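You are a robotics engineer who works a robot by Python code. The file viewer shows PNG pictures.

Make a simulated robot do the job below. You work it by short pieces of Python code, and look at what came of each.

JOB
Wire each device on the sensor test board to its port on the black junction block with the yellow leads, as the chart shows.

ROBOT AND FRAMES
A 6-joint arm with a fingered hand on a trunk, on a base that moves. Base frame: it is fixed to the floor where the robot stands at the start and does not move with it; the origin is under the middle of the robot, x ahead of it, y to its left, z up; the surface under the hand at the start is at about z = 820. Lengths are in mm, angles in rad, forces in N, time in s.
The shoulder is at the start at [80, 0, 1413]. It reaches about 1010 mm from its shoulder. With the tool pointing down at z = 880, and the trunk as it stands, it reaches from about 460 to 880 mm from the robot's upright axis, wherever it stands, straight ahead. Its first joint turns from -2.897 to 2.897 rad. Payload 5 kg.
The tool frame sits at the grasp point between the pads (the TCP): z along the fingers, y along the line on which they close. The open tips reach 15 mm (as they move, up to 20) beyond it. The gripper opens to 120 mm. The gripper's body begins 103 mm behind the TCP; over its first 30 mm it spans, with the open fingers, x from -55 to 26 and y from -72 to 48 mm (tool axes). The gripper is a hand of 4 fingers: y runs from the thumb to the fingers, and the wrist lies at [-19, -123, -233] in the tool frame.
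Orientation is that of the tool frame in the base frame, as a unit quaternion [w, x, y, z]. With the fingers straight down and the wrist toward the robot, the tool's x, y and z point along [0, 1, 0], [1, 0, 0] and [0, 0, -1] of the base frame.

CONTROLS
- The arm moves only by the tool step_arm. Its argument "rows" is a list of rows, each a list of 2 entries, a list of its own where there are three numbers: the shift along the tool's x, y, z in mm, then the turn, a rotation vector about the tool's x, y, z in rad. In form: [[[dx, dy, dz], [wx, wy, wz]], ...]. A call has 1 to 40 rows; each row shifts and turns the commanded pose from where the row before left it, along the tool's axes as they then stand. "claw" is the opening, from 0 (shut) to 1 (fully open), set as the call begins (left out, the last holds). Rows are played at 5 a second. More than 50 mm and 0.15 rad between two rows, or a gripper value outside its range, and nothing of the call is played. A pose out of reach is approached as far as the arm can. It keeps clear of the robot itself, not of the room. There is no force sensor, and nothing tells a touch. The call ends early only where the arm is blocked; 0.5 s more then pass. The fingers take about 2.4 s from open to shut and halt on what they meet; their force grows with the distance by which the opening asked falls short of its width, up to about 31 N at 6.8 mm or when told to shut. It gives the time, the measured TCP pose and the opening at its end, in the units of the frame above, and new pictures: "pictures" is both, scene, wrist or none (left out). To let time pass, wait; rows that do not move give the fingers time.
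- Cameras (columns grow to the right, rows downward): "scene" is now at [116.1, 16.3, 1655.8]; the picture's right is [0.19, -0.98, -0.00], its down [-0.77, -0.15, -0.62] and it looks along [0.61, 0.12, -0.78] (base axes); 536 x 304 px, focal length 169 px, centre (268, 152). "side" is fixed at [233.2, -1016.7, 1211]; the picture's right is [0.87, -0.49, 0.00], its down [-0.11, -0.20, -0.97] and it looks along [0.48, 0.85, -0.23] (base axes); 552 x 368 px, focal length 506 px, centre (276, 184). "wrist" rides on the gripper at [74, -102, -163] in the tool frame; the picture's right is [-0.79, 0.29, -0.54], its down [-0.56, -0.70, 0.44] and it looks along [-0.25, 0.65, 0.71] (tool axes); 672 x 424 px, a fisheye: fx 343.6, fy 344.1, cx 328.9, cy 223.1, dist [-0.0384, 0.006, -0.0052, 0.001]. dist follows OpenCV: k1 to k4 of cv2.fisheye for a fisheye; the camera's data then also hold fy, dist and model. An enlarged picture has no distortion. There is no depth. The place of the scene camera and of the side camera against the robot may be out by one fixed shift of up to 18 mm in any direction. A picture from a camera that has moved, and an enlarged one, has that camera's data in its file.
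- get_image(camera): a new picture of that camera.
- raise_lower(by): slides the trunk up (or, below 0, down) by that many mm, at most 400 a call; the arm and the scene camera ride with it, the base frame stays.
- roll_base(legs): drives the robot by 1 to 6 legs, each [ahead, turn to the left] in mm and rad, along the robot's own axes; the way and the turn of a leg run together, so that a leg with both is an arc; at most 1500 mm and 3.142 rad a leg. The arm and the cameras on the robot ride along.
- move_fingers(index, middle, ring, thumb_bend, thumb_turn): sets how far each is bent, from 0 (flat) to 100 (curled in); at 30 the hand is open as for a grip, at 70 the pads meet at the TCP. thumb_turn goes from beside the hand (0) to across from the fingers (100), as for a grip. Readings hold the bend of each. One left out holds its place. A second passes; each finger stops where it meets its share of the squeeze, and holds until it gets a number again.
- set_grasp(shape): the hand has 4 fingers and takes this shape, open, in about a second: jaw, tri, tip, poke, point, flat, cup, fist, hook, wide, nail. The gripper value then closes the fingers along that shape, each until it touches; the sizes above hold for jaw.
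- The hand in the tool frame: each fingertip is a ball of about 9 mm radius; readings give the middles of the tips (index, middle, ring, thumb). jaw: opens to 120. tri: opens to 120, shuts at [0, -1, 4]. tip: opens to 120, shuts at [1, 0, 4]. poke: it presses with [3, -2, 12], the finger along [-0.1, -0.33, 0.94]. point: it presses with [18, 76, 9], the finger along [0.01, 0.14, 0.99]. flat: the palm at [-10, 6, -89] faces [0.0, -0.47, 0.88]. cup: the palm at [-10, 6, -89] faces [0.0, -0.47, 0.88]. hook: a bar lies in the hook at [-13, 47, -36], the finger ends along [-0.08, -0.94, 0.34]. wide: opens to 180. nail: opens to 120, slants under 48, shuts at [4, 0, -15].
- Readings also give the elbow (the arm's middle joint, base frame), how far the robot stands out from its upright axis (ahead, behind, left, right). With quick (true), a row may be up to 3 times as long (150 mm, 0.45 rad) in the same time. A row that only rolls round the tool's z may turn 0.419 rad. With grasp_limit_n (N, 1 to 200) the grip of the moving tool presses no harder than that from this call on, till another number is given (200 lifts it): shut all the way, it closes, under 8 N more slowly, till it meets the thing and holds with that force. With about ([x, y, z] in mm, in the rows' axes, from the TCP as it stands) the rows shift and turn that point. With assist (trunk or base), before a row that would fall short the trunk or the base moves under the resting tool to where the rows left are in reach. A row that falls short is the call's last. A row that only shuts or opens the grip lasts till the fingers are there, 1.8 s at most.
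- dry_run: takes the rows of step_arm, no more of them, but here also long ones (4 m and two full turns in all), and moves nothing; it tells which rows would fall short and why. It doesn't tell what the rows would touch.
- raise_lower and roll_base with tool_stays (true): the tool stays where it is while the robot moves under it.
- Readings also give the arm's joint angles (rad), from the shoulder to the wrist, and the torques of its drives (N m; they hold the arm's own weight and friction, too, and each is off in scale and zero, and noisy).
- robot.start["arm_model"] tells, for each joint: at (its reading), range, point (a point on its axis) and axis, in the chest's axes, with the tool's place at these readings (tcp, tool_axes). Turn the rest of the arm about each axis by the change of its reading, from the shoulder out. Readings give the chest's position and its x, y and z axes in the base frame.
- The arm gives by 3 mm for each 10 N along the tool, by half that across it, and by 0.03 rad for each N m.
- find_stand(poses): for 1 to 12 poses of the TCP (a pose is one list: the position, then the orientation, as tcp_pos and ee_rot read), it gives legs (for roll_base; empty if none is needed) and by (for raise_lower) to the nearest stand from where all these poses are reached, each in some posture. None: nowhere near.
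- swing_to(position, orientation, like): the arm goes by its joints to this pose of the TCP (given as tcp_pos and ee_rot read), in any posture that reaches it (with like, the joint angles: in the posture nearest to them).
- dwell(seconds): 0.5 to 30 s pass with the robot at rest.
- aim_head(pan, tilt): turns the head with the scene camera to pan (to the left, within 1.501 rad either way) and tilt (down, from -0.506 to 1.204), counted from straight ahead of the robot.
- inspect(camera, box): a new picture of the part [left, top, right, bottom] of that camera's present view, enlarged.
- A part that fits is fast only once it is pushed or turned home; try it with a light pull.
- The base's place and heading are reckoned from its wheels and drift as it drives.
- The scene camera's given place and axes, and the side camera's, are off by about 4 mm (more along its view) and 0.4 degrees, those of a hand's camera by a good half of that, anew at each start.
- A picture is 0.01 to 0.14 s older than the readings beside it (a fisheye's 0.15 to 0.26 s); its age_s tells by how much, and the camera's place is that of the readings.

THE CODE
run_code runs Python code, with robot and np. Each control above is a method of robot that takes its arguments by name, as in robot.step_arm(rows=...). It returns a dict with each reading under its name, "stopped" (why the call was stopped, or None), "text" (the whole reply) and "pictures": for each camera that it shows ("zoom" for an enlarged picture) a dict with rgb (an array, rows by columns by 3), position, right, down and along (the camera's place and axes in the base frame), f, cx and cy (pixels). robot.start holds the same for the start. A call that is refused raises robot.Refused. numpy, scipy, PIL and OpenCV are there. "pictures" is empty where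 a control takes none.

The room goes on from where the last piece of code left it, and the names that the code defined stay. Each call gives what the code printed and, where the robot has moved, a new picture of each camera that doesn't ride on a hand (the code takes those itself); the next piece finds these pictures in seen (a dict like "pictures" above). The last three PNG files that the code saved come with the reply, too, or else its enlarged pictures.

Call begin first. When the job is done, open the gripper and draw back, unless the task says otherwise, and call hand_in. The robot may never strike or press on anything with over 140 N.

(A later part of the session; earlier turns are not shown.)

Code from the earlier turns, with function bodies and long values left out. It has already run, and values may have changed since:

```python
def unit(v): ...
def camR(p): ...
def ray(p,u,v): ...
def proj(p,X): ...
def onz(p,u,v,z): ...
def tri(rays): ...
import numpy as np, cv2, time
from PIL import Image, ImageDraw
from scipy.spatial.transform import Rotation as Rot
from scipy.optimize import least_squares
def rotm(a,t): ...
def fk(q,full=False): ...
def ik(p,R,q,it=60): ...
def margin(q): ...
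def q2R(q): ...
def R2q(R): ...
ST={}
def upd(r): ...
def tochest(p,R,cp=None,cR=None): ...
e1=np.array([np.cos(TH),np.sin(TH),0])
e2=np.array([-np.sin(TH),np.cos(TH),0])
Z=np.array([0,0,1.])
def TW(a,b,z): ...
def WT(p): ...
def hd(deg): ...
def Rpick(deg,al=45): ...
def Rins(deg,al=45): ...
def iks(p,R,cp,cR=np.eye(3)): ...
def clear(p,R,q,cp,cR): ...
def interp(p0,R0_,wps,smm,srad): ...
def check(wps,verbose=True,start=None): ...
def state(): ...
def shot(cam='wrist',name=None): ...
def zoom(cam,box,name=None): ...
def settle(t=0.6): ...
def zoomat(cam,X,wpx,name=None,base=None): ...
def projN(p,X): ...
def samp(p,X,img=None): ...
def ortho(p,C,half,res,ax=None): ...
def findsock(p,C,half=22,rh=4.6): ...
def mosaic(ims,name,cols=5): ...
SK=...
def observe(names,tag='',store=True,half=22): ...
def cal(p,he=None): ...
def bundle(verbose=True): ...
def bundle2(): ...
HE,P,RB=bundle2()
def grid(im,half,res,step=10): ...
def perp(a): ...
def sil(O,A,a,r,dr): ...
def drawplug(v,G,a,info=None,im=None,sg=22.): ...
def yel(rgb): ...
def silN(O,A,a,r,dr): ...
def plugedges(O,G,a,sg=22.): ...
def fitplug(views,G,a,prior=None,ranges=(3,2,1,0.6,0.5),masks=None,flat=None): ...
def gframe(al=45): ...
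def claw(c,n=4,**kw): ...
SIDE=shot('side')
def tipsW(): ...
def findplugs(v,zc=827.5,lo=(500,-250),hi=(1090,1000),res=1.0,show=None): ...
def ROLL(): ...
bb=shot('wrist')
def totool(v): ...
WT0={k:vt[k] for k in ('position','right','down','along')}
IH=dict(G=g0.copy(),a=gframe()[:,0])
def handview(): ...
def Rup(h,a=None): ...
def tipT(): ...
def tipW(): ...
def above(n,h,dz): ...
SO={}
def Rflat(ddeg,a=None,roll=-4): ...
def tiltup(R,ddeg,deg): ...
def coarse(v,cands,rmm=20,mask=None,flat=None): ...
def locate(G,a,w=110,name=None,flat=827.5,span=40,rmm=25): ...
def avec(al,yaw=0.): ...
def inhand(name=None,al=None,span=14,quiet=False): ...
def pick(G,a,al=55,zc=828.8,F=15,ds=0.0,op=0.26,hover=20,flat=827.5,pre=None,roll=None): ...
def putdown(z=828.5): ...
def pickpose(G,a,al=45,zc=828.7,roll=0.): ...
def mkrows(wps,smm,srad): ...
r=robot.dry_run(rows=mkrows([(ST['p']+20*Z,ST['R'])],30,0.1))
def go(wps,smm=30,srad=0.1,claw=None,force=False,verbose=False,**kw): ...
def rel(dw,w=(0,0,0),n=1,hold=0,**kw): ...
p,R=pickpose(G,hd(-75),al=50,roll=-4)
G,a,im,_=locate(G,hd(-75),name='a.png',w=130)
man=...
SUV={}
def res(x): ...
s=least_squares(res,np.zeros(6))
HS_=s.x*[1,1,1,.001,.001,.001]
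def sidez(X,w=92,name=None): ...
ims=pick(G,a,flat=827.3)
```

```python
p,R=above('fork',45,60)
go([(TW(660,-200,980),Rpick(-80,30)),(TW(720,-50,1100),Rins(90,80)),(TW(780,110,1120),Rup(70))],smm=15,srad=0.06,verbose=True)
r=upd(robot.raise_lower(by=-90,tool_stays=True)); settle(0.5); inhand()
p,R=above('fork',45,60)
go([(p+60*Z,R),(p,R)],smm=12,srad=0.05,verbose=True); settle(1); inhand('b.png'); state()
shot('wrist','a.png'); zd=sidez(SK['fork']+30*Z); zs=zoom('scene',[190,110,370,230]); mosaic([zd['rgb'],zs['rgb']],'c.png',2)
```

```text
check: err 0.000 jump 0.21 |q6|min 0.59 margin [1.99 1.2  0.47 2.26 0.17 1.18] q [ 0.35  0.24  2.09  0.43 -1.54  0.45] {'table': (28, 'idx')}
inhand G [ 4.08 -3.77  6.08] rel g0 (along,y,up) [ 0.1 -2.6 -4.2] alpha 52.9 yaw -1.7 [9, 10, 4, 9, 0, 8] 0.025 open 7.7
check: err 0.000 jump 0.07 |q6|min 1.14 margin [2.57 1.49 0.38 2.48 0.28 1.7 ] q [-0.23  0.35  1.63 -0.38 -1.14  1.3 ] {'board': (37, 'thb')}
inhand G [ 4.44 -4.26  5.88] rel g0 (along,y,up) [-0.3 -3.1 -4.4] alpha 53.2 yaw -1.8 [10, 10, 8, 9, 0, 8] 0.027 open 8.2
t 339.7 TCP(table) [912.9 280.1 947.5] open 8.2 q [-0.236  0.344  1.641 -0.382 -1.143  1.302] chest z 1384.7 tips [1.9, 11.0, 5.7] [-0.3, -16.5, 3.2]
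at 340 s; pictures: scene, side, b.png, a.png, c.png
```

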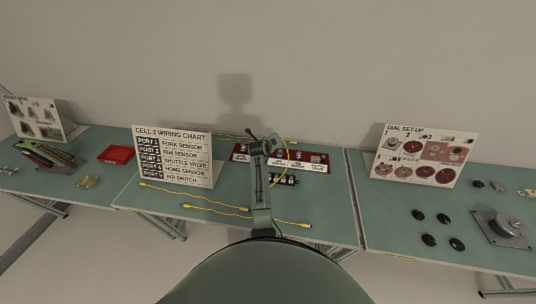

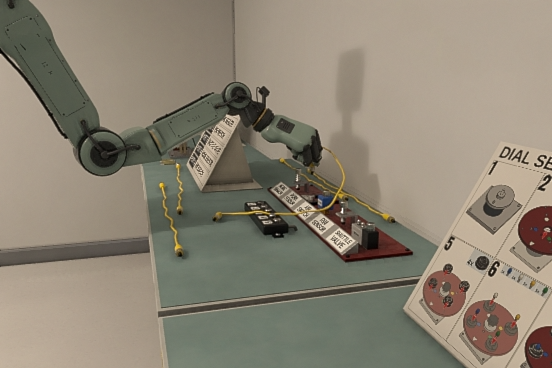

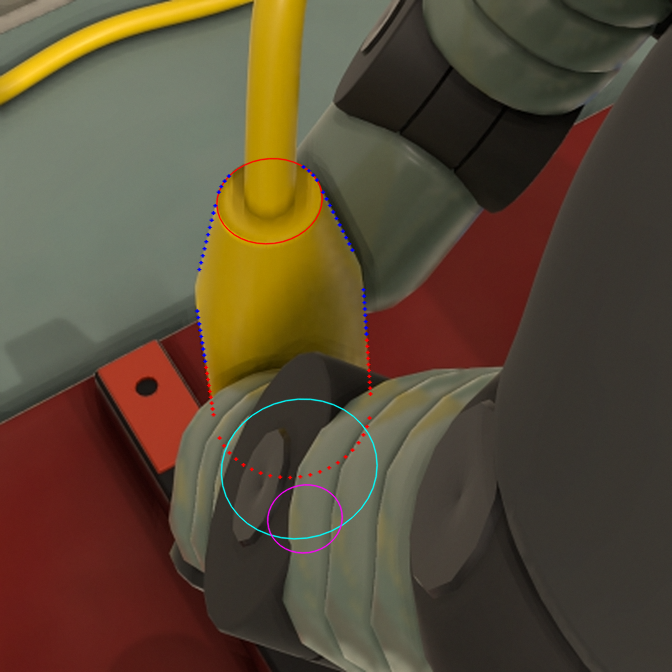

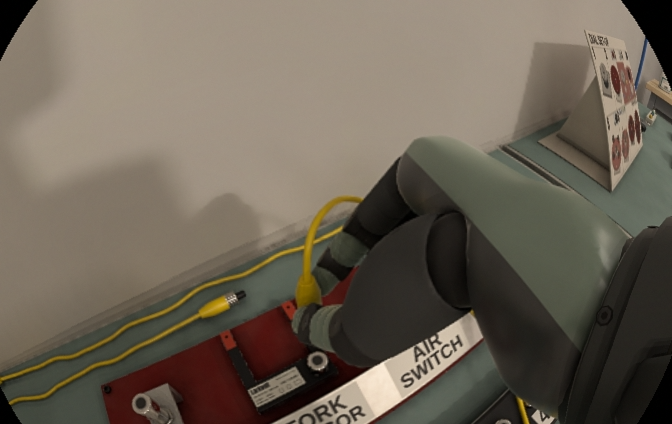

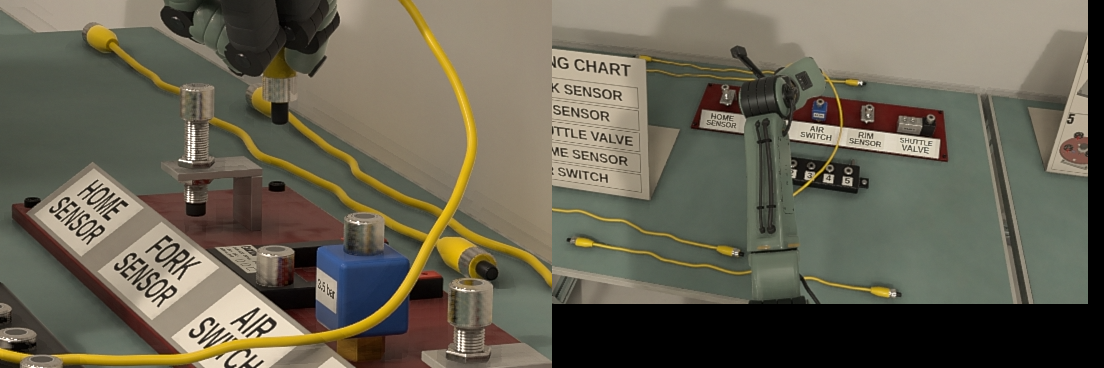

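```python
def pinside(X,a,name=None,rng=3.0,center=None):
    # X predicted pin tip (world); returns zoom, measured tip pixel, score
    z=sidez(X if center is None else center); g=z['rgb'].astype(np.float32).max(2); g=cv2.GaussianBlur(g,(0,0),0.6); O=z['position']
    u=unit(np.cross(X-O,a)); w=unit(np.cross(a,u)); w*=np.sign(w@(O-X))
    ss=np.linspace(-7,-1.5,8); ins=[];outs=[]
    for sg in (1,-1):
        ins+=[X+s*a+sg*u*3.2 for s in ss]; outs+=[X+s*a+sg*u*4.4 for s in ss]
    for t in np.linspace(-2.2,2.2,8):
        B=X+u*t+w*np.sqrt(3.1**2-t*t); ins.append(B-0.6*a); outs.append(B+0.6*a)
    pi=projN(z,np.array(ins));po=projN(z,np.array(outs)); ppm=z['f']/np.linalg.norm(X-O)
    d=np.arange(-rng*ppm,rng*ppm,0.125).astype(np.float32); DX,DY=np.meshgrid(d,d); sc=np.zeros_like(DX); lg=np.log(g+15)
    for A_,B_ in zip(pi,po):
        sc+=np.tanh(1.2*(cv2.remap(lg,DX+np.float32(B_[0]),DY+np.float32(B_[1]),cv2.INTER_LINEAR)-cv2.remap(lg,DX+np.float32(A_[0]),DY+np.float32(A_[1]),cv2.INTER_LINEAR)))
    iy,ix=np.unravel_index(sc.argmax(),sc.shape); sh=np.array([d[ix],d[iy]]); uv=proj(z,X)+sh
    o,dd=ray(z,*uv); Xm=o+dd*np.linalg.norm(X-o)
    return z,Xm,sc.max()/len(pi)
def sidevis(z,S,X=None,a=None,k=5,hw=(60,62)):
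    c=proj(z,S+8*Z); x0=int(np.clip(c[0]-hw[0],0,552-2*hw[0]));y0=int(np.clip(c[1]-hw[1],0,368-2*hw[1]))
    im=cv2.resize(z['rgb'][y0:y0+2*hw[1],x0:x0+2*hw[0]],None,fx=k,fy=k,interpolation=cv2.INTER_CUBIC)
    im=(255*(im/255.)**0.75).astype(np.uint8)
    def poly(P,c): cv2.polylines(im,[np.round(((projN(z,np.array(P))-[x0,y0]+.5)*k-.5)*16).astype(np.int32)],False,c,1,cv2.LINE_AA,4)
    ph=np.linspace(0,2*np.pi,40)[:,None]; poly(S+4.5*(np.cos(ph)*e1+np.sin(ph)*e2),(0,255,0))
    if X is not None:
        u=unit(np.cross(X-z['position'],a)); u1,u2=perp(a); poly(X+3.1*(np.cos(ph)*u1+np.sin(ph)*u2),(255,0,255))
        for sg in (1,-1):
            poly([X-.7*a+sg*3.8*u,X-10*a+sg*3.8*u,X-10.6*a+sg*7.7*u,X-21.5*a+sg*7.7*u,X-34*a+sg*7.5*u],(255,0,255))
    return im
def wview(X,w=100):
    v=zoomat('wrist',X,w,None,cal(shot('wrist'))); R=ST['R']
    v.update(position=ST['p']+R@WT0['position'],right=R@WT0['right'],down=R@WT0['down'],along=R@WT0['along']); return v
H=45; p,R=above('fork',H,10)
go([(p-20*hd(H)+15*Z,R),(p-20*hd(H),R)],smm=8,srad=0.03,verbose=True); settle(1); i1=inhand()
vA=wview(SK['fork'],130); f=findsock(vA,SK['fork'],16); print('socket seen',WT(f['X']),'map',WT(SK['fork']),f['r'],f['score'],f['rms'])
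aw=ST['R']@IH['a']; z,Xm,sc=pinside(tipW(),aw); print('tip wrist',WT(tipW()),'side',WT(Xm),sc,'axis',WT(aw))
mosaic([vA['rgb'],sidevis(z,SK['fork'],Xm,aw)],'a.png',2)
```

```text
check: err 0.000 jump 0.04 |q6|min 1.03 margin [2.63 1.43 0.93 2.47 0.89 1.67] q [-0.21  0.28  1.58 -0.39 -1.03  1.33] {'board': (-10, 'idx')}
inhand G [ 4.33 -4.09  6.04] rel g0 (along,y,up) [-0.1 -2.9 -4.4] alpha 52.9 yaw -1.0 [9, 10, 8, 9, 0, 8] 0.022 open 8.2
socket seen [917.632 285.673 853.126] map [918.323 286.231 853.126] 4.480440242318492 49.694862365722656 0.06028398144119086
tip wrist [906.019 269.321 862.082] side [907.611 268.498 861.312] 0.76001245 axis [ 0.006 -0.012 -1.   ]
at 343 s; pictures: scene, side, a.png
```

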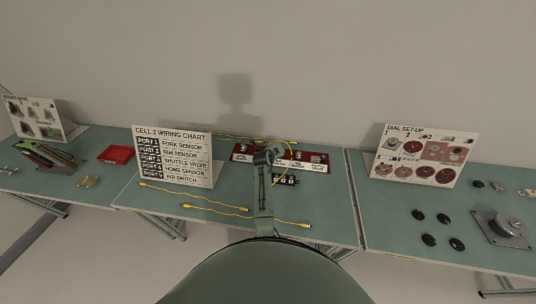

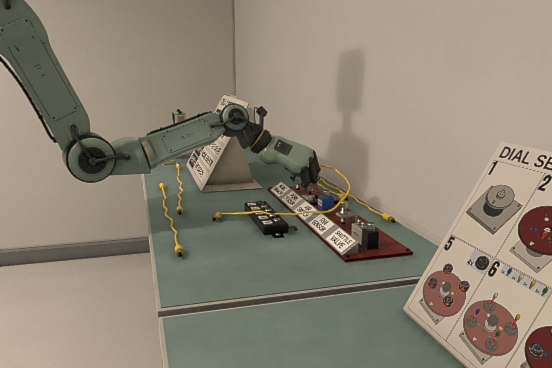

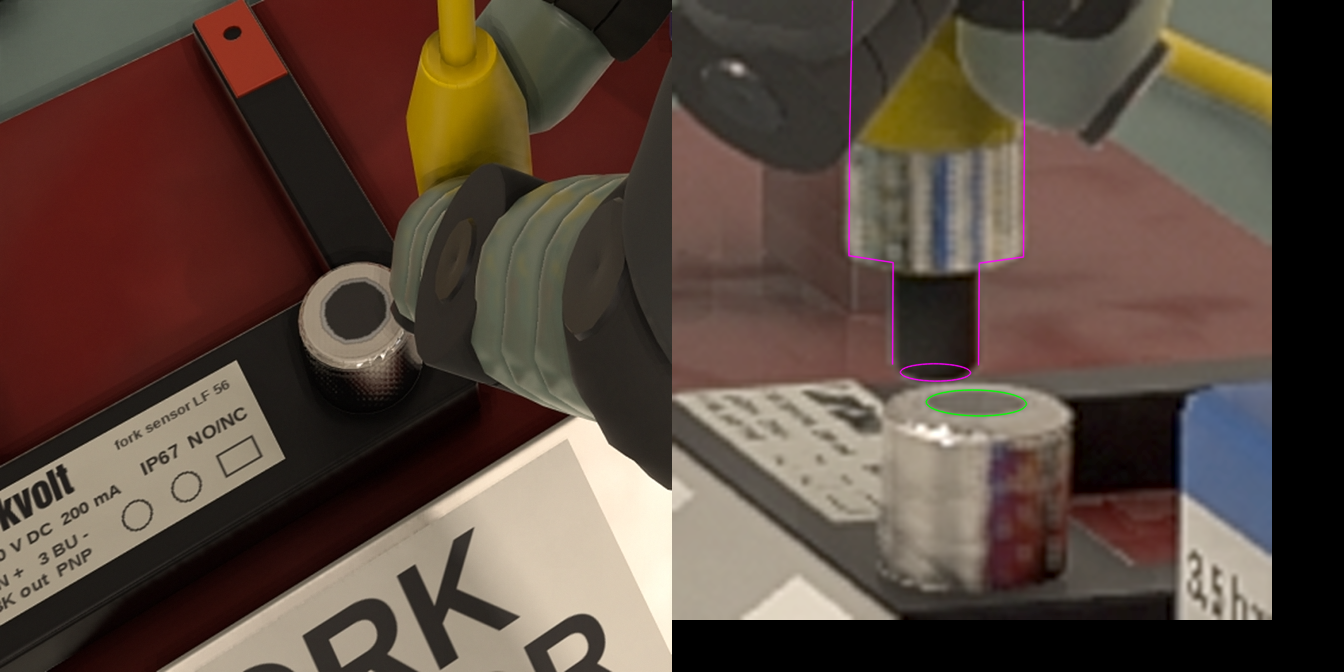

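```python
def fuse(S,v,f,z,Xm):
    T0_=tipW(); O=v['position']; ds=unit(f['X']-O); dt=unit(T0_-O); dz=unit(Xm-z['position'])
    Pp=lambda d:np.eye(3)-np.outer(d,d)
    def res(x):
        T,c=x[:3],x[3:]; e=T-T0_-c
        return np.r_[Pp(ds)@(S-f['X']-c)/0.1,Pp(dt)@e/0.35,dt@e/1.2,Pp(dz)@(T-Xm)/0.2,c/1.0]
    s=least_squares(res,np.r_[T0_,0,0,0]); T,c=s.x[:3],s.x[3:]
    print('fused tip-socket',np.round(WT(T-S),2),'cam shift',np.round(WT(c),2),'fit err',np.round(WT(T-T0_-c),2),'chi2 %.1f'%(2*s.cost))
    return T,c
S_=SK['fork']; T,c=fuse(S_,vA,f,z,Xm); off=T-tipW()
w=np.cross(aw,-Z); tp0=ST['p'].copy()
rel(S_+3*Z-T,n=5); settle(0.8); i1=inhand(); aw=ST['R']@IH['a']
z,Xm,sc=pinside(S_+3*Z,aw); print('reading says',WT(tipW()+off-S_),'side says',WT(Xm-S_),sc,WT(aw))
vB=wview(S_,130); mosaic([vB['rgb'],sidevis(z,S_,Xm,aw)],'a.png',2)
```

```text
fused tip-socket [-10.5  -16.76   7.87] cam shift [ 0.95  0.48 -0.41] fit err [ 0.86 -0.32 -0.67] chi2 4.5
inhand G [ 4.67 -4.22  5.93] rel g0 (along,y,up) [-0.4 -3.1 -4.6] alpha 53.1 yaw -2.0 [9, 10, 8, 10, 0, 8] 0.023 open 8.2
reading says [0.257 2.85  3.547] side says [ 0.557 -0.053  3.565] 0.73784524 [-0.002  0.004 -1.   ]
at 345 s; pictures: scene, side, a.png
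```

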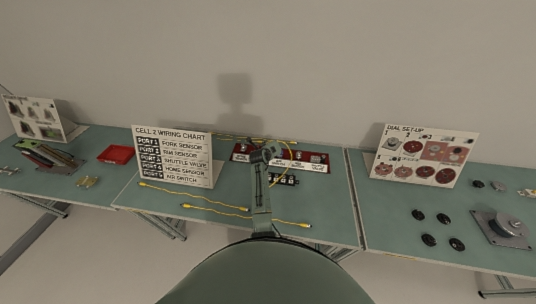

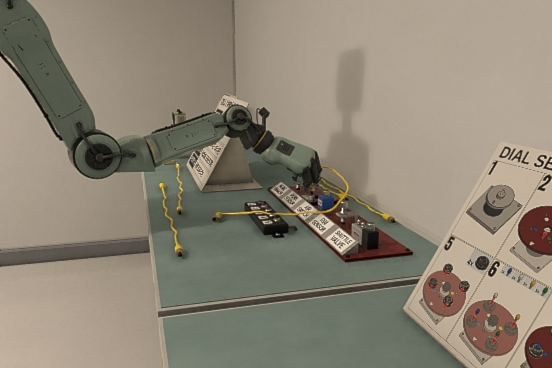

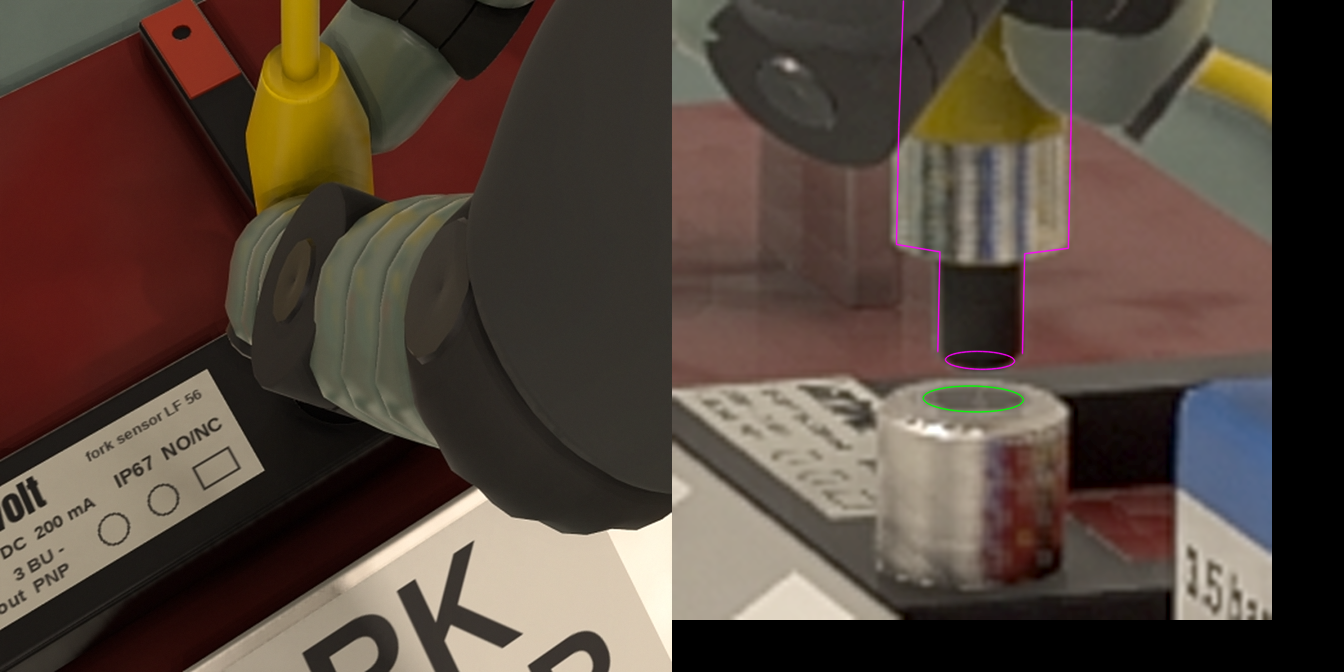

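```python
HPOLY=np.array([(282,325),(290,298),(304,292),(302,268),(328,230),(360,190),(405,134),(450,127),(545,174),(620,224),(700,210),(700,450),(540,450),(484,380),(466,332),(422,352),(360,380),(326,362),(294,356)])
_hm=np.zeros((424,672),np.uint8); cv2.fillPoly(_hm,[HPOLY],1); HMASK=cv2.dilate(_hm,np.ones((5,5),np.uint8))
FISH={k:bb[k] for k in ('f','fy','cx','cy','dist','model')}
def orthomask(v,C,half,res):
    g=np.arange(-half,half+1e-6,res); X=C+g[None,:,None]*(-e2)+g[:,None,None]*(-e1)
    fv=dict(FISH); fv.update({k:v[k] for k in ('position','right','down','along')})
    bad=samp(fv,X,HMASK)>0; im=samp(v,X); bad|=samp(v,X,np.ones(v['rgb'].shape[:2],np.uint8))==0; bad|=yel(im)>0.22
    return im,cv2.dilate(bad.astype(np.uint8),np.ones((25,25),np.uint8))>0
def track(views,S,zp,ref=0,half=60,res=0.2):
    C=np.array([S[0],S[1],zp]); oms=[orthomask(v,C,half,res) for v in views]
    def hp(im):
        g=np.log(im.astype(np.float32).mean(2)+20); return np.clip(128+110*(cv2.GaussianBlur(g,(0,0),1.0)-cv2.GaussianBlur(g,(0,0),8)),0,255).astype(np.uint8)
    gs=[hp(o[0]) for o in oms]
    pts=cv2.goodFeaturesToTrack(gs[ref],70,0.04,12,mask=(~oms[ref][1]).astype(np.uint8),blockSize=9)
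    obs=[]; vis=[o[0].copy() for o in oms]
    if pts is None: return obs,np.zeros((0,3)),vis
    W3=lambda q:C+(q[0]*res-half)*(-e2)+(q[1]*res-half)*(-e1)
    for k,v in enumerate(views):
        if k==ref: q=pts;ok=np.ones(len(pts),bool)
        else:
            q,st,er=cv2.calcOpticalFlowPyrLK(gs[ref],gs[k],pts,None,winSize=(23,23),maxLevel=2)
            q2,st2,_=cv2.calcOpticalFlowPyrLK(gs[k],gs[ref],q,None,winSize=(23,23),maxLevel=2)
            ok=(st[:,0]>0)&(st2[:,0]>0)&(np.linalg.norm(q2-pts,axis=2)[:,0]<0.5)&(er[:,0]<14)
        for j in np.where(ok)[0]:
            x,y=q[j,0]
            if 0<x<gs[k].shape[1]-1 and 0<y<gs[k].shape[0]-1 and not oms[k][1][int(y),int(x)]:
                obs.append((k,j,unit(W3((x,y))-v['position']))); cv2.circle(vis[k],(int(x),int(y)),3,(0,255,0),1)
    return obs,np.array([W3(q[0]) for q in pts]),vis
def record(n,pred=None,sock=True,w=150,side=True):
    S=SK[n]; inhand(quiet=True,span=4); aw=ST['R']@IH['a']; v=wview(S,w)
    rec=dict(v=v,T0=tipW(),aw=aw,f=None,side=None,R=ST['R'].copy(),nfit=IH['n'],al=IH['al'],p=ST['p'].copy())
    if sock:
        f=findsock(v,S,14)
        if f['score']>14 and f['rms']<0.15 and abs(f['r']-RB)<0.2: rec['f']=f
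    if side:
        z,Xm,sc=pinside(tipW() if pred is None else pred,aw,rng=3.5); rec['z']=z; rec['Xm']=Xm; rec['sc']=sc
        if sc>0.33: rec['side']=(z['position'],unit(Xm-z['position']))
    return rec
def solve(n,recs,zp=None,verbose=True):
    S=SK[n]; zp=S[2]-10 if zp is None else zp; K=len(recs)
    ref=max([k for k in range(K) if recs[k]['f'] is not None] or [0])
    obs,P0,vis=track([r['v'] for r in recs],S,zp,ref)
    cnt=np.bincount([o[1] for o in obs],minlength=len(P0)) if obs else np.zeros(0); obs=[o for o in obs if cnt[o[1]]>=2]; js=sorted({o[1] for o in obs})
    ki=np.array([o[0] for o in obs],int); ji=np.array([js.index(o[1]) for o in obs],int); D=np.array([o[2] for o in obs]).reshape(-1,3); P0=P0[js] if js else np.zeros((0,3))
    O0=np.array([r['v']['position'] for r in recs]); T0s=np.array([r['T0'] for r in recs]); dts=np.array([unit(t-o) for t,o in zip(T0s,O0)])
    def parts(x):
        c=x[:3*K].reshape(K,3); w=x[3*K:6*K].reshape(K,3)*0.001; dep=x[6*K:7*K]; b=x[7*K:7*K+3]; P=P0+x[7*K+3:].reshape(-1,3)
        O=O0+c-np.cross(w,S-O0)*-1*0; T=O+(T0s-O0)+np.cross(w,T0s-O0)+dts*dep[:,None]+np.array([r['R']@b for r in recs])
        return c,w,dep,b,P,O,T
    def res(x):
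        c,w,dep,b,P,O,T=parts(x); out=[c.ravel()/1.3,w.ravel()/0.003,dep/0.5,b/0.45,(P[:,2]-zp)/15]
        if len(obs):
            d=D+np.cross(w[ki],D); e=np.cross(P[ji]-O[ki],d)/0.05; m=np.linalg.norm(e,axis=1,keepdims=True)+1e-9; out.append((e/m*1.5*np.sqrt(np.log1p((m/1.5)**2))).ravel())
        for k,r in enumerate(recs):
            if r['f'] is not None:
                d=unit(r['f']['X']-O0[k]); out.append(np.cross(S-O[k],d+np.cross(w[k],d))/0.05)
            if r['side'] is not None: out.append(np.cross(T[k]-r['side'][0],r['side'][1])/0.2)
        return np.concatenate(out)
    s=least_squares(res,np.zeros(7*K+3+3*len(js)),max_nfev=25); c,w,dep,b,P,O,T=parts(s.x)
    Cov=np.linalg.inv(s.jac.T@s.jac); eps=1e-4; J=np.array([(parts(s.x+eps*np.eye(len(s.x))[i])[6][-1]-T[-1])/eps for i in range(7*K+3)]).T; sd=np.sqrt(np.diag(J@Cov[:7*K+3,:7*K+3]@J.T))
    if verbose:
        for k,r in enumerate(recs): print(k,'tip-socket',np.round(WT(T[k]-S),2),'reading',np.round(WT(T0s[k]-S),1),'sock',r['f'] is not None,'side %.2f'%r.get('sc',0),'feat',int((ki==k).sum()),'al %.1f'%r['al'],'axis',np.round(WT(r['aw'])[:2],3))
        print('  sd',np.round(sd,2),'bias',np.round(b,2),'depth',np.round(dep,2),'cost/obs %.2f'%(2*s.cost/max(1,len(obs))))
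    return T[-1],vis
recB=record('fork',S_+3*Z)
rel(-38*hd(H)+10*Z,n=6); settle(0.8); rec0=record('fork')
rel(18*hd(H)-4*Z,n=4); settle(0.8); rec1=record('fork')
t=time.time(); T,vis=solve('fork',[recB,rec0,rec1]); print(time.time()-t); mosaic(vis,'a.png',3)
```

```text
0 tip-socket [0.75 0.67 3.48] reading [-1.5  2.7  4.6] sock False side 0.74 feat 29 al 53.2 axis [-0.001  0.004]
1 tip-socket [-26.4  -26.15  13.72] reading [-28.8 -26.   15.2] sock True side 0.72 feat 58 al 52.9 axis [-0.004  0.   ]
2 tip-socket [-13.6  -13.57   9.25] reading [-16.2 -12.5  11.3] sock False side 0.70 feat 58 al 52.9 axis [-0.007  0.004]
  sd [0.28 0.4  0.22] bias [0.24 0.9  0.44] depth [0.4  0.17 0.21] cost/obs 0.19
1.7340409755706787
at 349 s; pictures: scene, side, a.png
```

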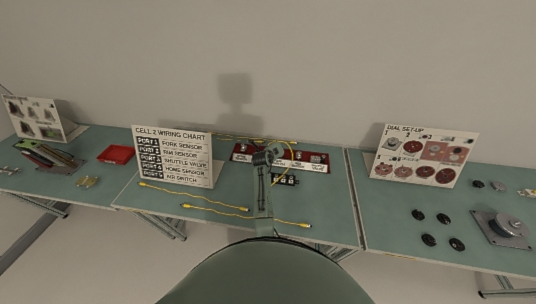

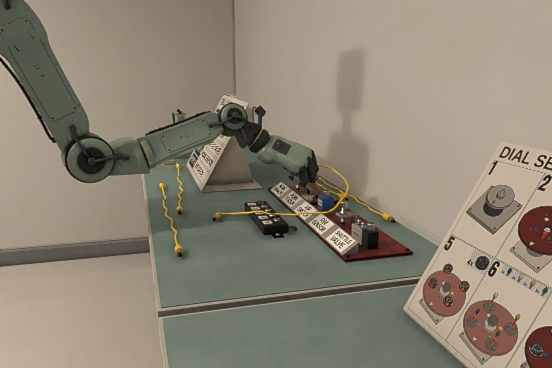

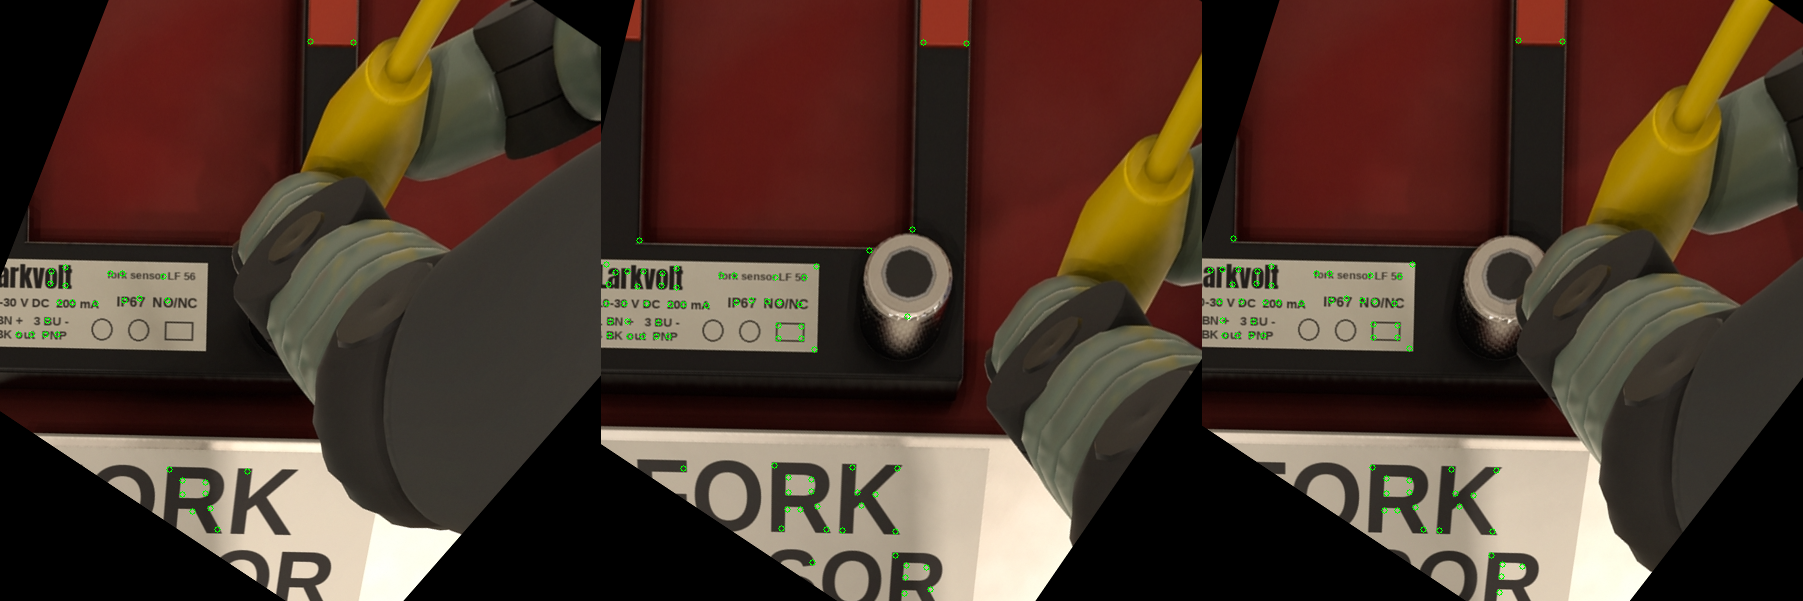

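```python
recs=[recB,rec0,rec1]
rel(S_+2.5*Z-T,n=5); settle(0.8); recs.append(record('fork',S_+2.5*Z,sock=False)); T,vis=solve('fork',recs)
d=S_-T; d[2]=0
ims=[sidevis(recs[-1]['z'],S_,recs[-1]['Xm'],recs[-1]['aw'],k=3)]
rel(d); settle(0.5); zt=T[2]-S_[2]; print(ST['joint torques'])
for dz in (2.5,2,2):
    rel(-dz*Z,n=2); settle(0.6); zt-=dz; inhand(span=4); print('cmd depth',round(zt,1),ST['joint torques']); aw=ST['R']@IH['a']
    ims.append(sidevis(sidez(S_),S_,S_+zt*Z,aw,k=3))
mosaic(ims,'a.png',4)
```

```text
0 tip-socket [0.75 0.65 3.47] reading [-1.5  2.7  4.6] sock False side 0.74 feat 29 al 53.2 axis [-0.001  0.004]
1 tip-socket [-26.41 -26.18  13.71] reading [-28.8 -26.   15.2] sock True side 0.72 feat 59 al 52.9 axis [-0.004  0.   ]
2 tip-socket [-13.61 -13.6    9.24] reading [-16.2 -12.5  11.3] sock False side 0.70 feat 58 al 52.9 axis [-0.007  0.004]
3 tip-socket [ 0.41 -0.94  2.  ] reading [-0.9  0.4  3.3] sock False side 0.75 feat 45 al 53.0 axis [ 0.008 -0.011]
  sd [0.31 0.42 0.22] bias [0.19 0.95 0.51] depth [0.33 0.12 0.15 0.31] cost/obs 0.19
[0.31, 20.95, 1.24, 10.07, -0.52, 1.9, -0.03]
inhand G [ 4.42 -4.26  5.86] rel g0 (along,y,up) [-0.3 -3.1 -4.3] alpha 53.0 yaw -0.7 [9, 10, 8, 9, 0, 8] 0.02 open 8.2
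cmd depth -0.5 [0.22, 21.79, 1.1, 10.19, -0.48, 1.86, -0.08]
inhand G [ 4.85 -4.11  5.81] rel g0 (along,y,up) [-0.6 -2.9 -4.6] alpha 52.6 yaw -0.2 [10, 10, 9, 9, 0, 8] 0.023 open 8.2
cmd depth -2.5 [-0.79, 19.37, 0.28, 9.5, -0.48, 1.45, -0.15]
inhand G [ 5.34 -4.28  5.32] rel g0 (along,y,up) [-1.3 -3.1 -4.8] alpha 53.0 yaw 0.1 [9, 10, 9, 10, 0, 8] 0.022 open 9.8
cmd depth -4.5 [-0.75, 18.88, 0.53, 9.69, -0.44, 1.27, -0.07]
at 356 s; pictures: scene, side, a.png
```

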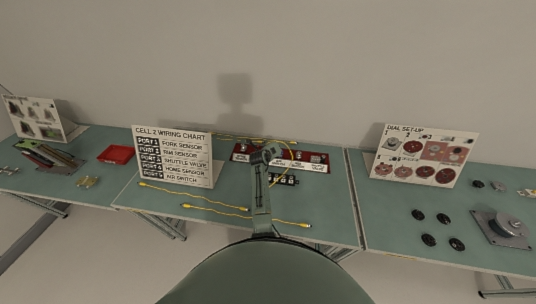

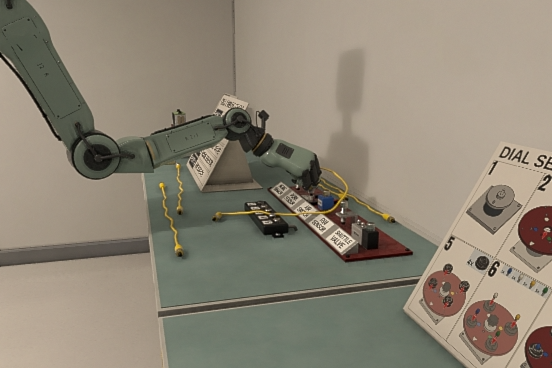

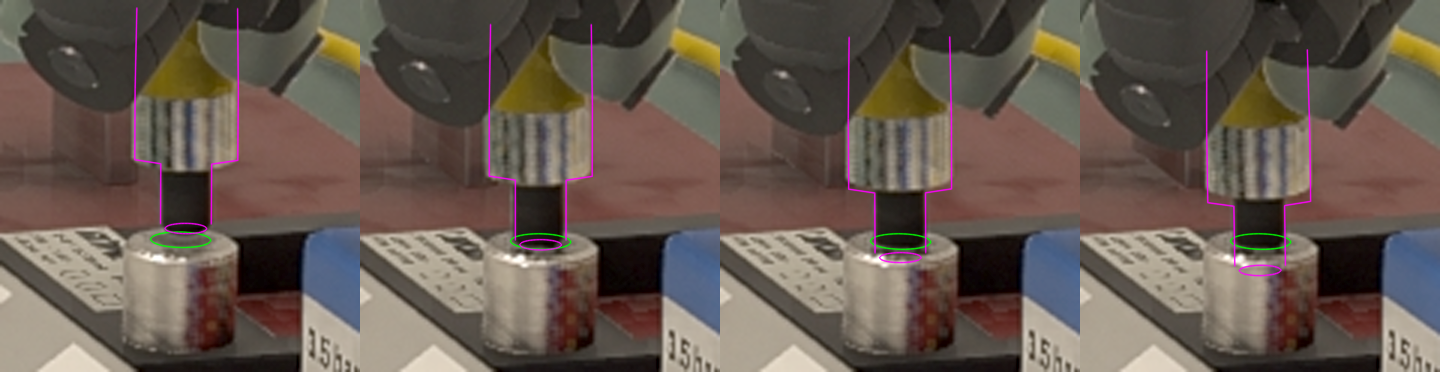

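```python
ims=[]
for dz in (2,2,2,2):
    rel(-dz*Z,n=2); settle(0.6); zt-=dz; inhand(span=6); print('cmd depth',round(zt,1),ST['joint torques'],WT(ST['p'])); aw=ST['R']@IH['a']
    ims.append(sidevis(sidez(S_),S_,None,aw,k=3))
mosaic(ims,'a.png',4)
```

```text
inhand G [ 5.41 -4.29  5.21] rel g0 (along,y,up) [-1.4 -3.1 -4.8] alpha 53.3 yaw -0.2 [9, 10, 9, 10, 0, 8] 0.024 open 9.8
cmd depth -6.5 [-0.95, 18.01, 0.93, 8.04, -0.27, 0.91, -0.18] [911.249 279.617 884.   ]
inhand G [ 5.48 -4.25  5.14] rel g0 (along,y,up) [-1.5 -3.1 -4.8] alpha 53.0 yaw 0.0 [9, 10, 10, 10, 0, 8] 0.022 open 9.8
cmd depth -8.5 [-0.23, 17.72, 0.92, 8.03, -0.33, 0.89, -0.26] [911.432 281.092 883.5  ]
inhand G [ 5.62 -4.13  5.14] rel g0 (along,y,up) [-1.7 -3.  -4.8] alpha 52.2 yaw -0.5 [10, 10, 10, 10, 0, 8] 0.024 open 9.8
cmd depth -10.5 [-0.1, 16.36, 0.98, 7.18, -0.31, 0.42, -0.25] [912.301 279.955 883.2  ]
inhand G [ 5.64 -4.14  4.89] rel g0 (along,y,up) [-1.8 -3.  -4.7] alpha 52.7 yaw 0.1 [10, 10, 10, 11, 0, 8] 0.022 open 10.0
cmd depth -12.5 [-0.93, 14.49, 0.64, 6.42, -0.23, -0.05, -0.36] [911.889 279.965 881.7  ]
at 361 s; pictures: scene, side, a.png
```

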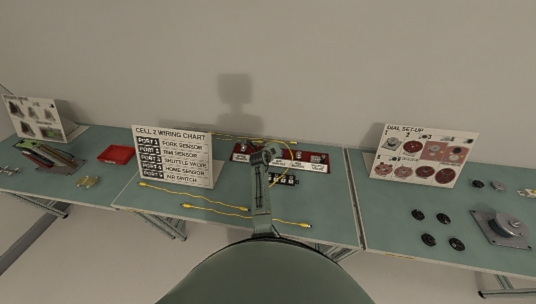

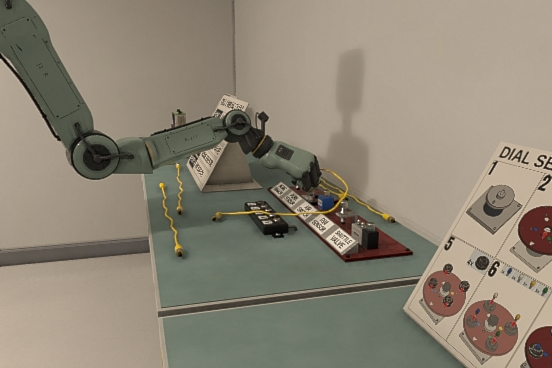

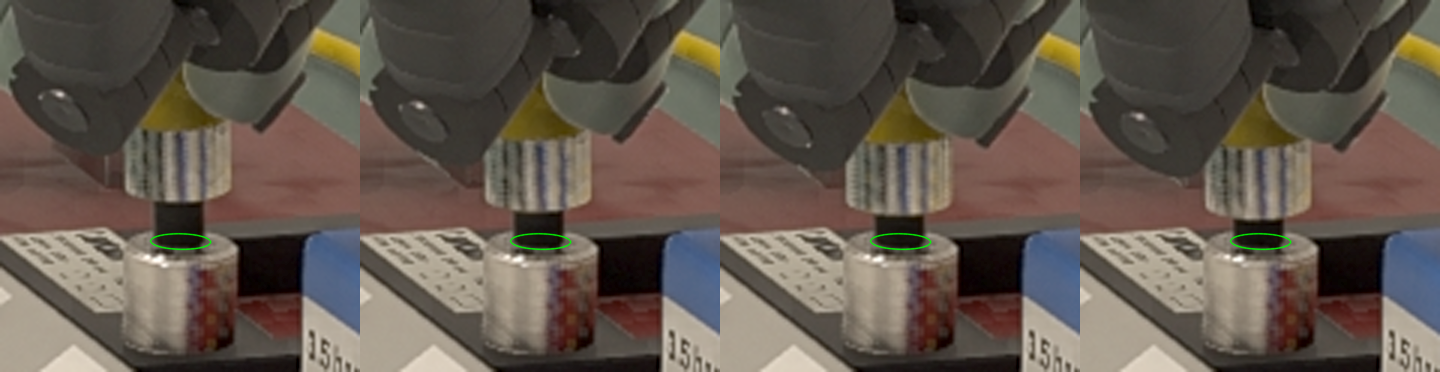

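```python
sidez(S_+20*Z,name='b.png')
ims=[]
for dz in (2,2,2):
    rel(-dz*Z,n=2); settle(0.6); zt-=dz; inhand(span=6); print('cmd depth',round(zt,1),ST['joint torques'],WT(ST['p'])); aw=ST['R']@IH['a']
    ims.append(sidevis(sidez(S_),S_,None,aw,k=3))
mosaic(ims,'a.png',4)
```

```text
inhand G [ 5.68 -4.14  4.76] rel g0 (along,y,up) [-2.  -3.  -4.7] alpha 52.4 yaw -0.1 [10, 10, 10, 11, 0, 8] 0.025 open 10.0
cmd depth -14.5 [-0.7, 14.22, 0.66, 4.93, -0.1, -0.33, -0.47] [911.303 279.834 881.5  ]
inhand G [ 5.81 -4.03  4.71] rel g0 (along,y,up) [-2.1 -2.9 -4.7] alpha 52.0 yaw -0.7 [10, 10, 11, 11, 0, 8] 0.023 open 10.0
cmd depth -16.5 [-0.03, 13.08, 2.2, 3.56, -0.14, -0.8, -0.52] [913.146 280.758 880.4  ]
inhand G [ 5.73 -4.08  4.71] rel g0 (along,y,up) [-2.  -2.9 -4.7] alpha 52.7 yaw -0.4 [9, 10, 10, 11, 0, 8] 0.021 open 10.0
cmd depth -18.5 [-0.69, 13.87, 0.55, 5.2, -0.1, -0.4, -0.4] [911.141 279.183 876.7  ]
at 365 s; pictures: scene, side, b.png, a.png
```

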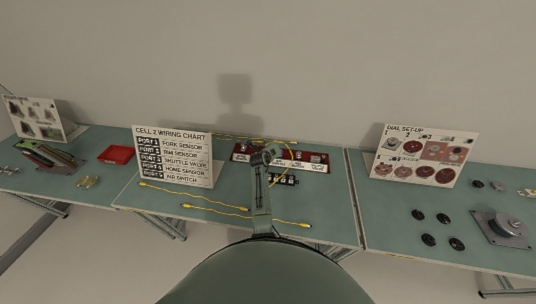

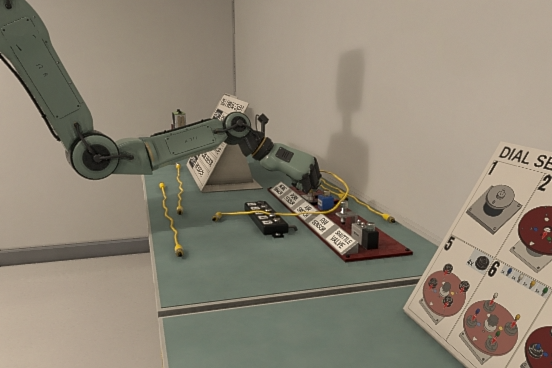

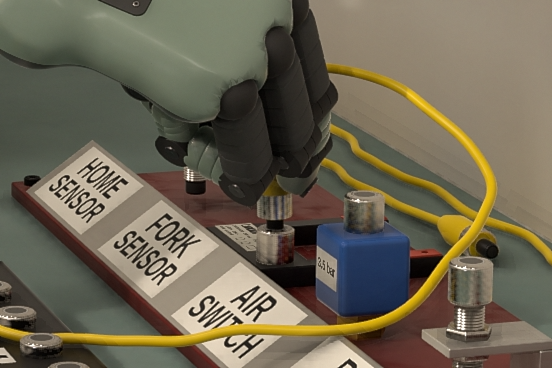

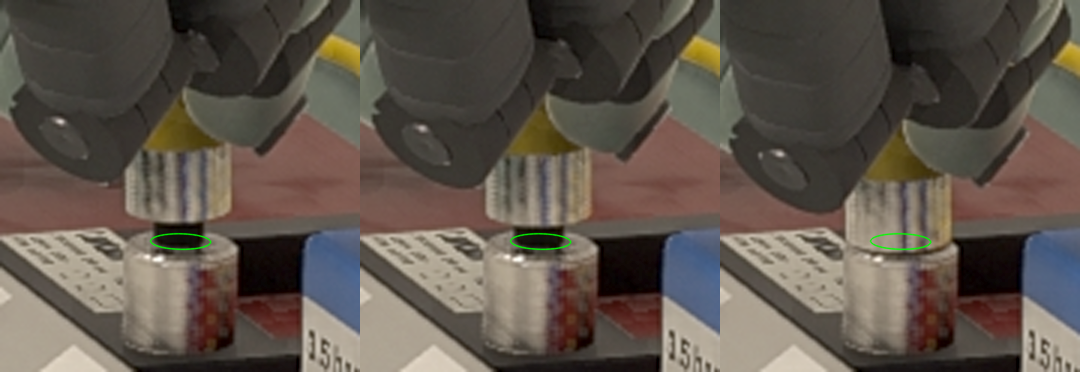

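```python
ims=[]
for dz in (2,-10.5,-3,3):
    rel(-dz*Z,n=3); settle(0.6); zt-=dz; inhand(span=6); print('cmd depth',round(zt,1),ST['joint torques'],WT(ST['p']))
    ims.append(sidevis(sidez(S_),S_,None,aw,k=3))
claw(0.24,n=6,grasp_limit_n=6); settle(0.5); ims.append(sidevis(sidez(S_),S_,None,aw,k=3))
mosaic(ims,'a.png',5); shot('wrist','b.png');
```

```text
inhand G [ 5.92 -4.04  4.62] rel g0 (along,y,up) [-2.2 -2.9 -4.8] alpha 52.8 yaw -0.9 [10, 10, 10, 11, 0, 8] 0.023 open 10.0
cmd depth -20.5 [-1.39, 11.99, 0.88, 4.12, 0.01, -1.05, -0.57] [911.207 278.89  876.3  ]
WARNING rel error 10.2
inhand G [ 4.75 -4.12  5.65] rel g0 (along,y,up) [-0.7 -3.  -4.5] alpha 52.7 yaw -0.1 [9, 10, 9, 9, 0, 8] 0.022 open 9.4
cmd depth -10.0 [-1.0, 23.96, 0.81, 11.17, -0.67, 2.88, 0.09] [911.921 280.279 876.9  ]
inhand G [ 4.1  -4.15  6.07] rel g0 (along,y,up) [-0.  -3.  -4.2] alpha 51.8 yaw 0.2 [9, 10, 9, 8, 0, 8] 0.02 open 9.0
cmd depth -7.0 [0.05, 27.87, 0.83, 14.46, -0.87, 4.06, 0.23] [912.355 280.172 879.5  ]
inhand G [ 4.69 -4.1   5.97] rel g0 (along,y,up) [-0.5 -2.9 -4.6] alpha 51.0 yaw -0.4 [10, 10, 9, 9, 0, 8] 0.026 open 8.3
cmd depth -10.0 [-0.59, 22.49, 0.98, 11.2, -0.65, 2.18, 0.04] [912.106 279.911 878.9  ]
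at 374 s; pictures: scene, side, a.png, b.png
```

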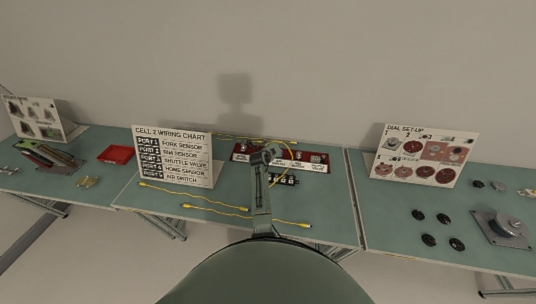

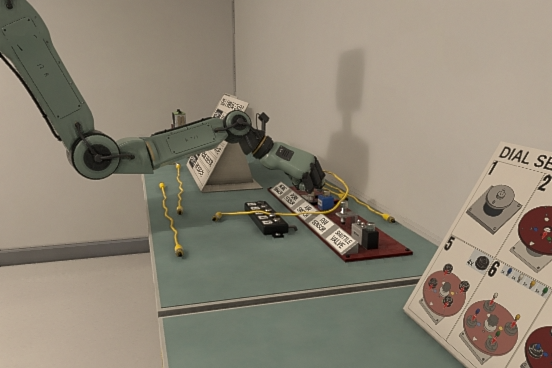

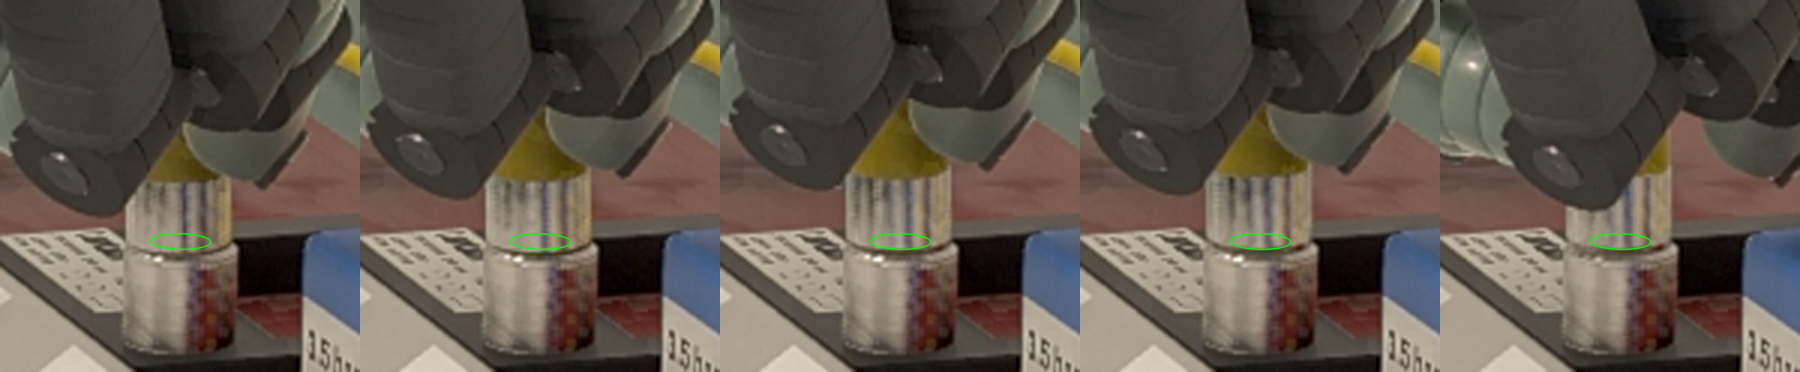

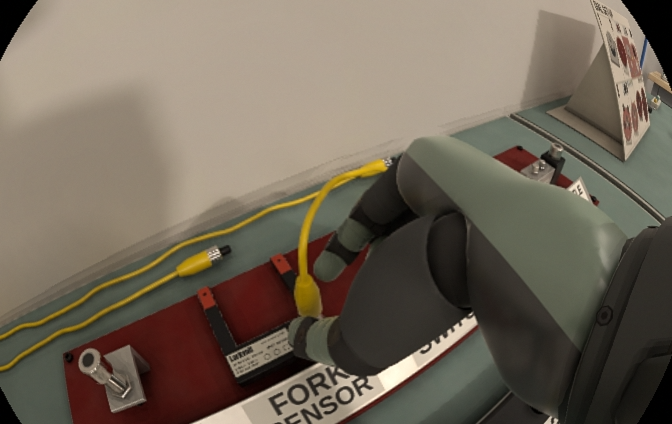

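```python
claw(0.0,n=8,grasp_limit_n=15); settle(0.5); ims=[]
rel(-9*Z,n=5); settle(0.6); print(ST['joint torques']); ims.append(sidevis(sidez(S_),S_,None,aw,k=3))
rel(6*Z,n=3); settle(0.5); print(ST['joint torques']); claw(0.24,n=6,grasp_limit_n=6); settle(0.5); ims.append(sidevis(sidez(S_),S_,None,aw,k=3))
rel(-30*hd(H)+12*Z,n=5); settle(0.5); ims.append(sidevis(sidez(S_),S_,None,aw,k=3))
rel(-40*hd(H)+70*Z,n=6); settle(0.5); ims.append(sidevis(sidez(S_),S_,None,aw,k=3))
mosaic(ims,'a.png',5); shot('wrist','b.png');
```

```text
WARNING rel error 7.3
[-0.93, 14.09, 1.37, 5.83, -0.16, -0.44, -0.42]
WARNING rel error 5.2
[-0.45, 18.67, 0.74, 8.4, -0.37, 1.12, -0.26]
at 388 s; pictures: scene, side, a.png, b.png
```

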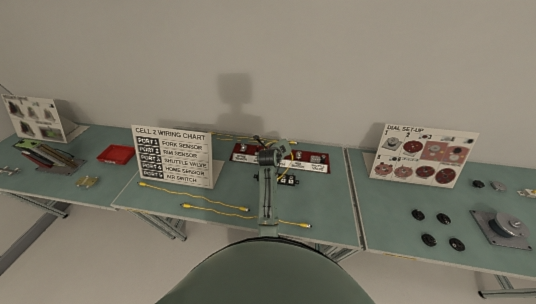

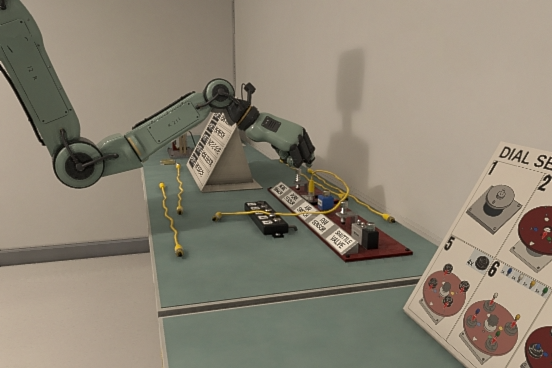

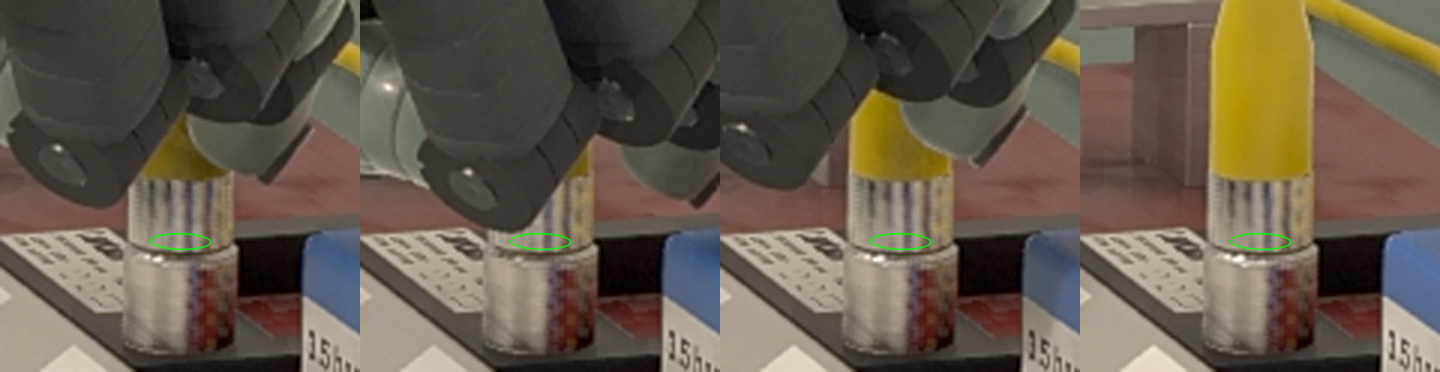

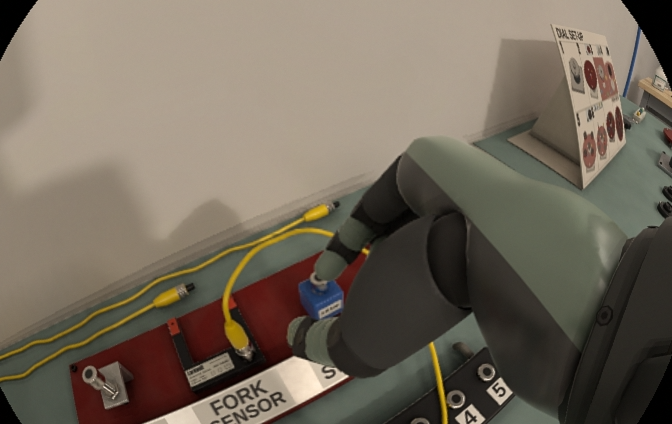

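```python
go([(ST['p']+80*Z,ST['R']),(TW(740,-40,1080),Rins(90,70))],verbose=True); r=upd(robot.raise_lower(by=90,tool_stays=True)); settle(0.6)
def overview(name='a.png',box=(185,125,365,245)):
    z=zoom('scene',box); Image.fromarray(cv2.resize(z['rgb'],None,fx=2,fy=2,interpolation=cv2.INTER_CUBIC)).save(name); return z
SC=overview(); Wv=cal(shot('wrist','b.png'))
```

```text
check: err 0.000 jump 0.10 |q6|min 1.26 margin [2.22 1.39 0.47 2.18 0.06 1.82] q [ 0.65  0.56  1.87  0.68 -1.95 -0.13] {}
at 394 s; pictures: scene, side, a.png, b.png
```

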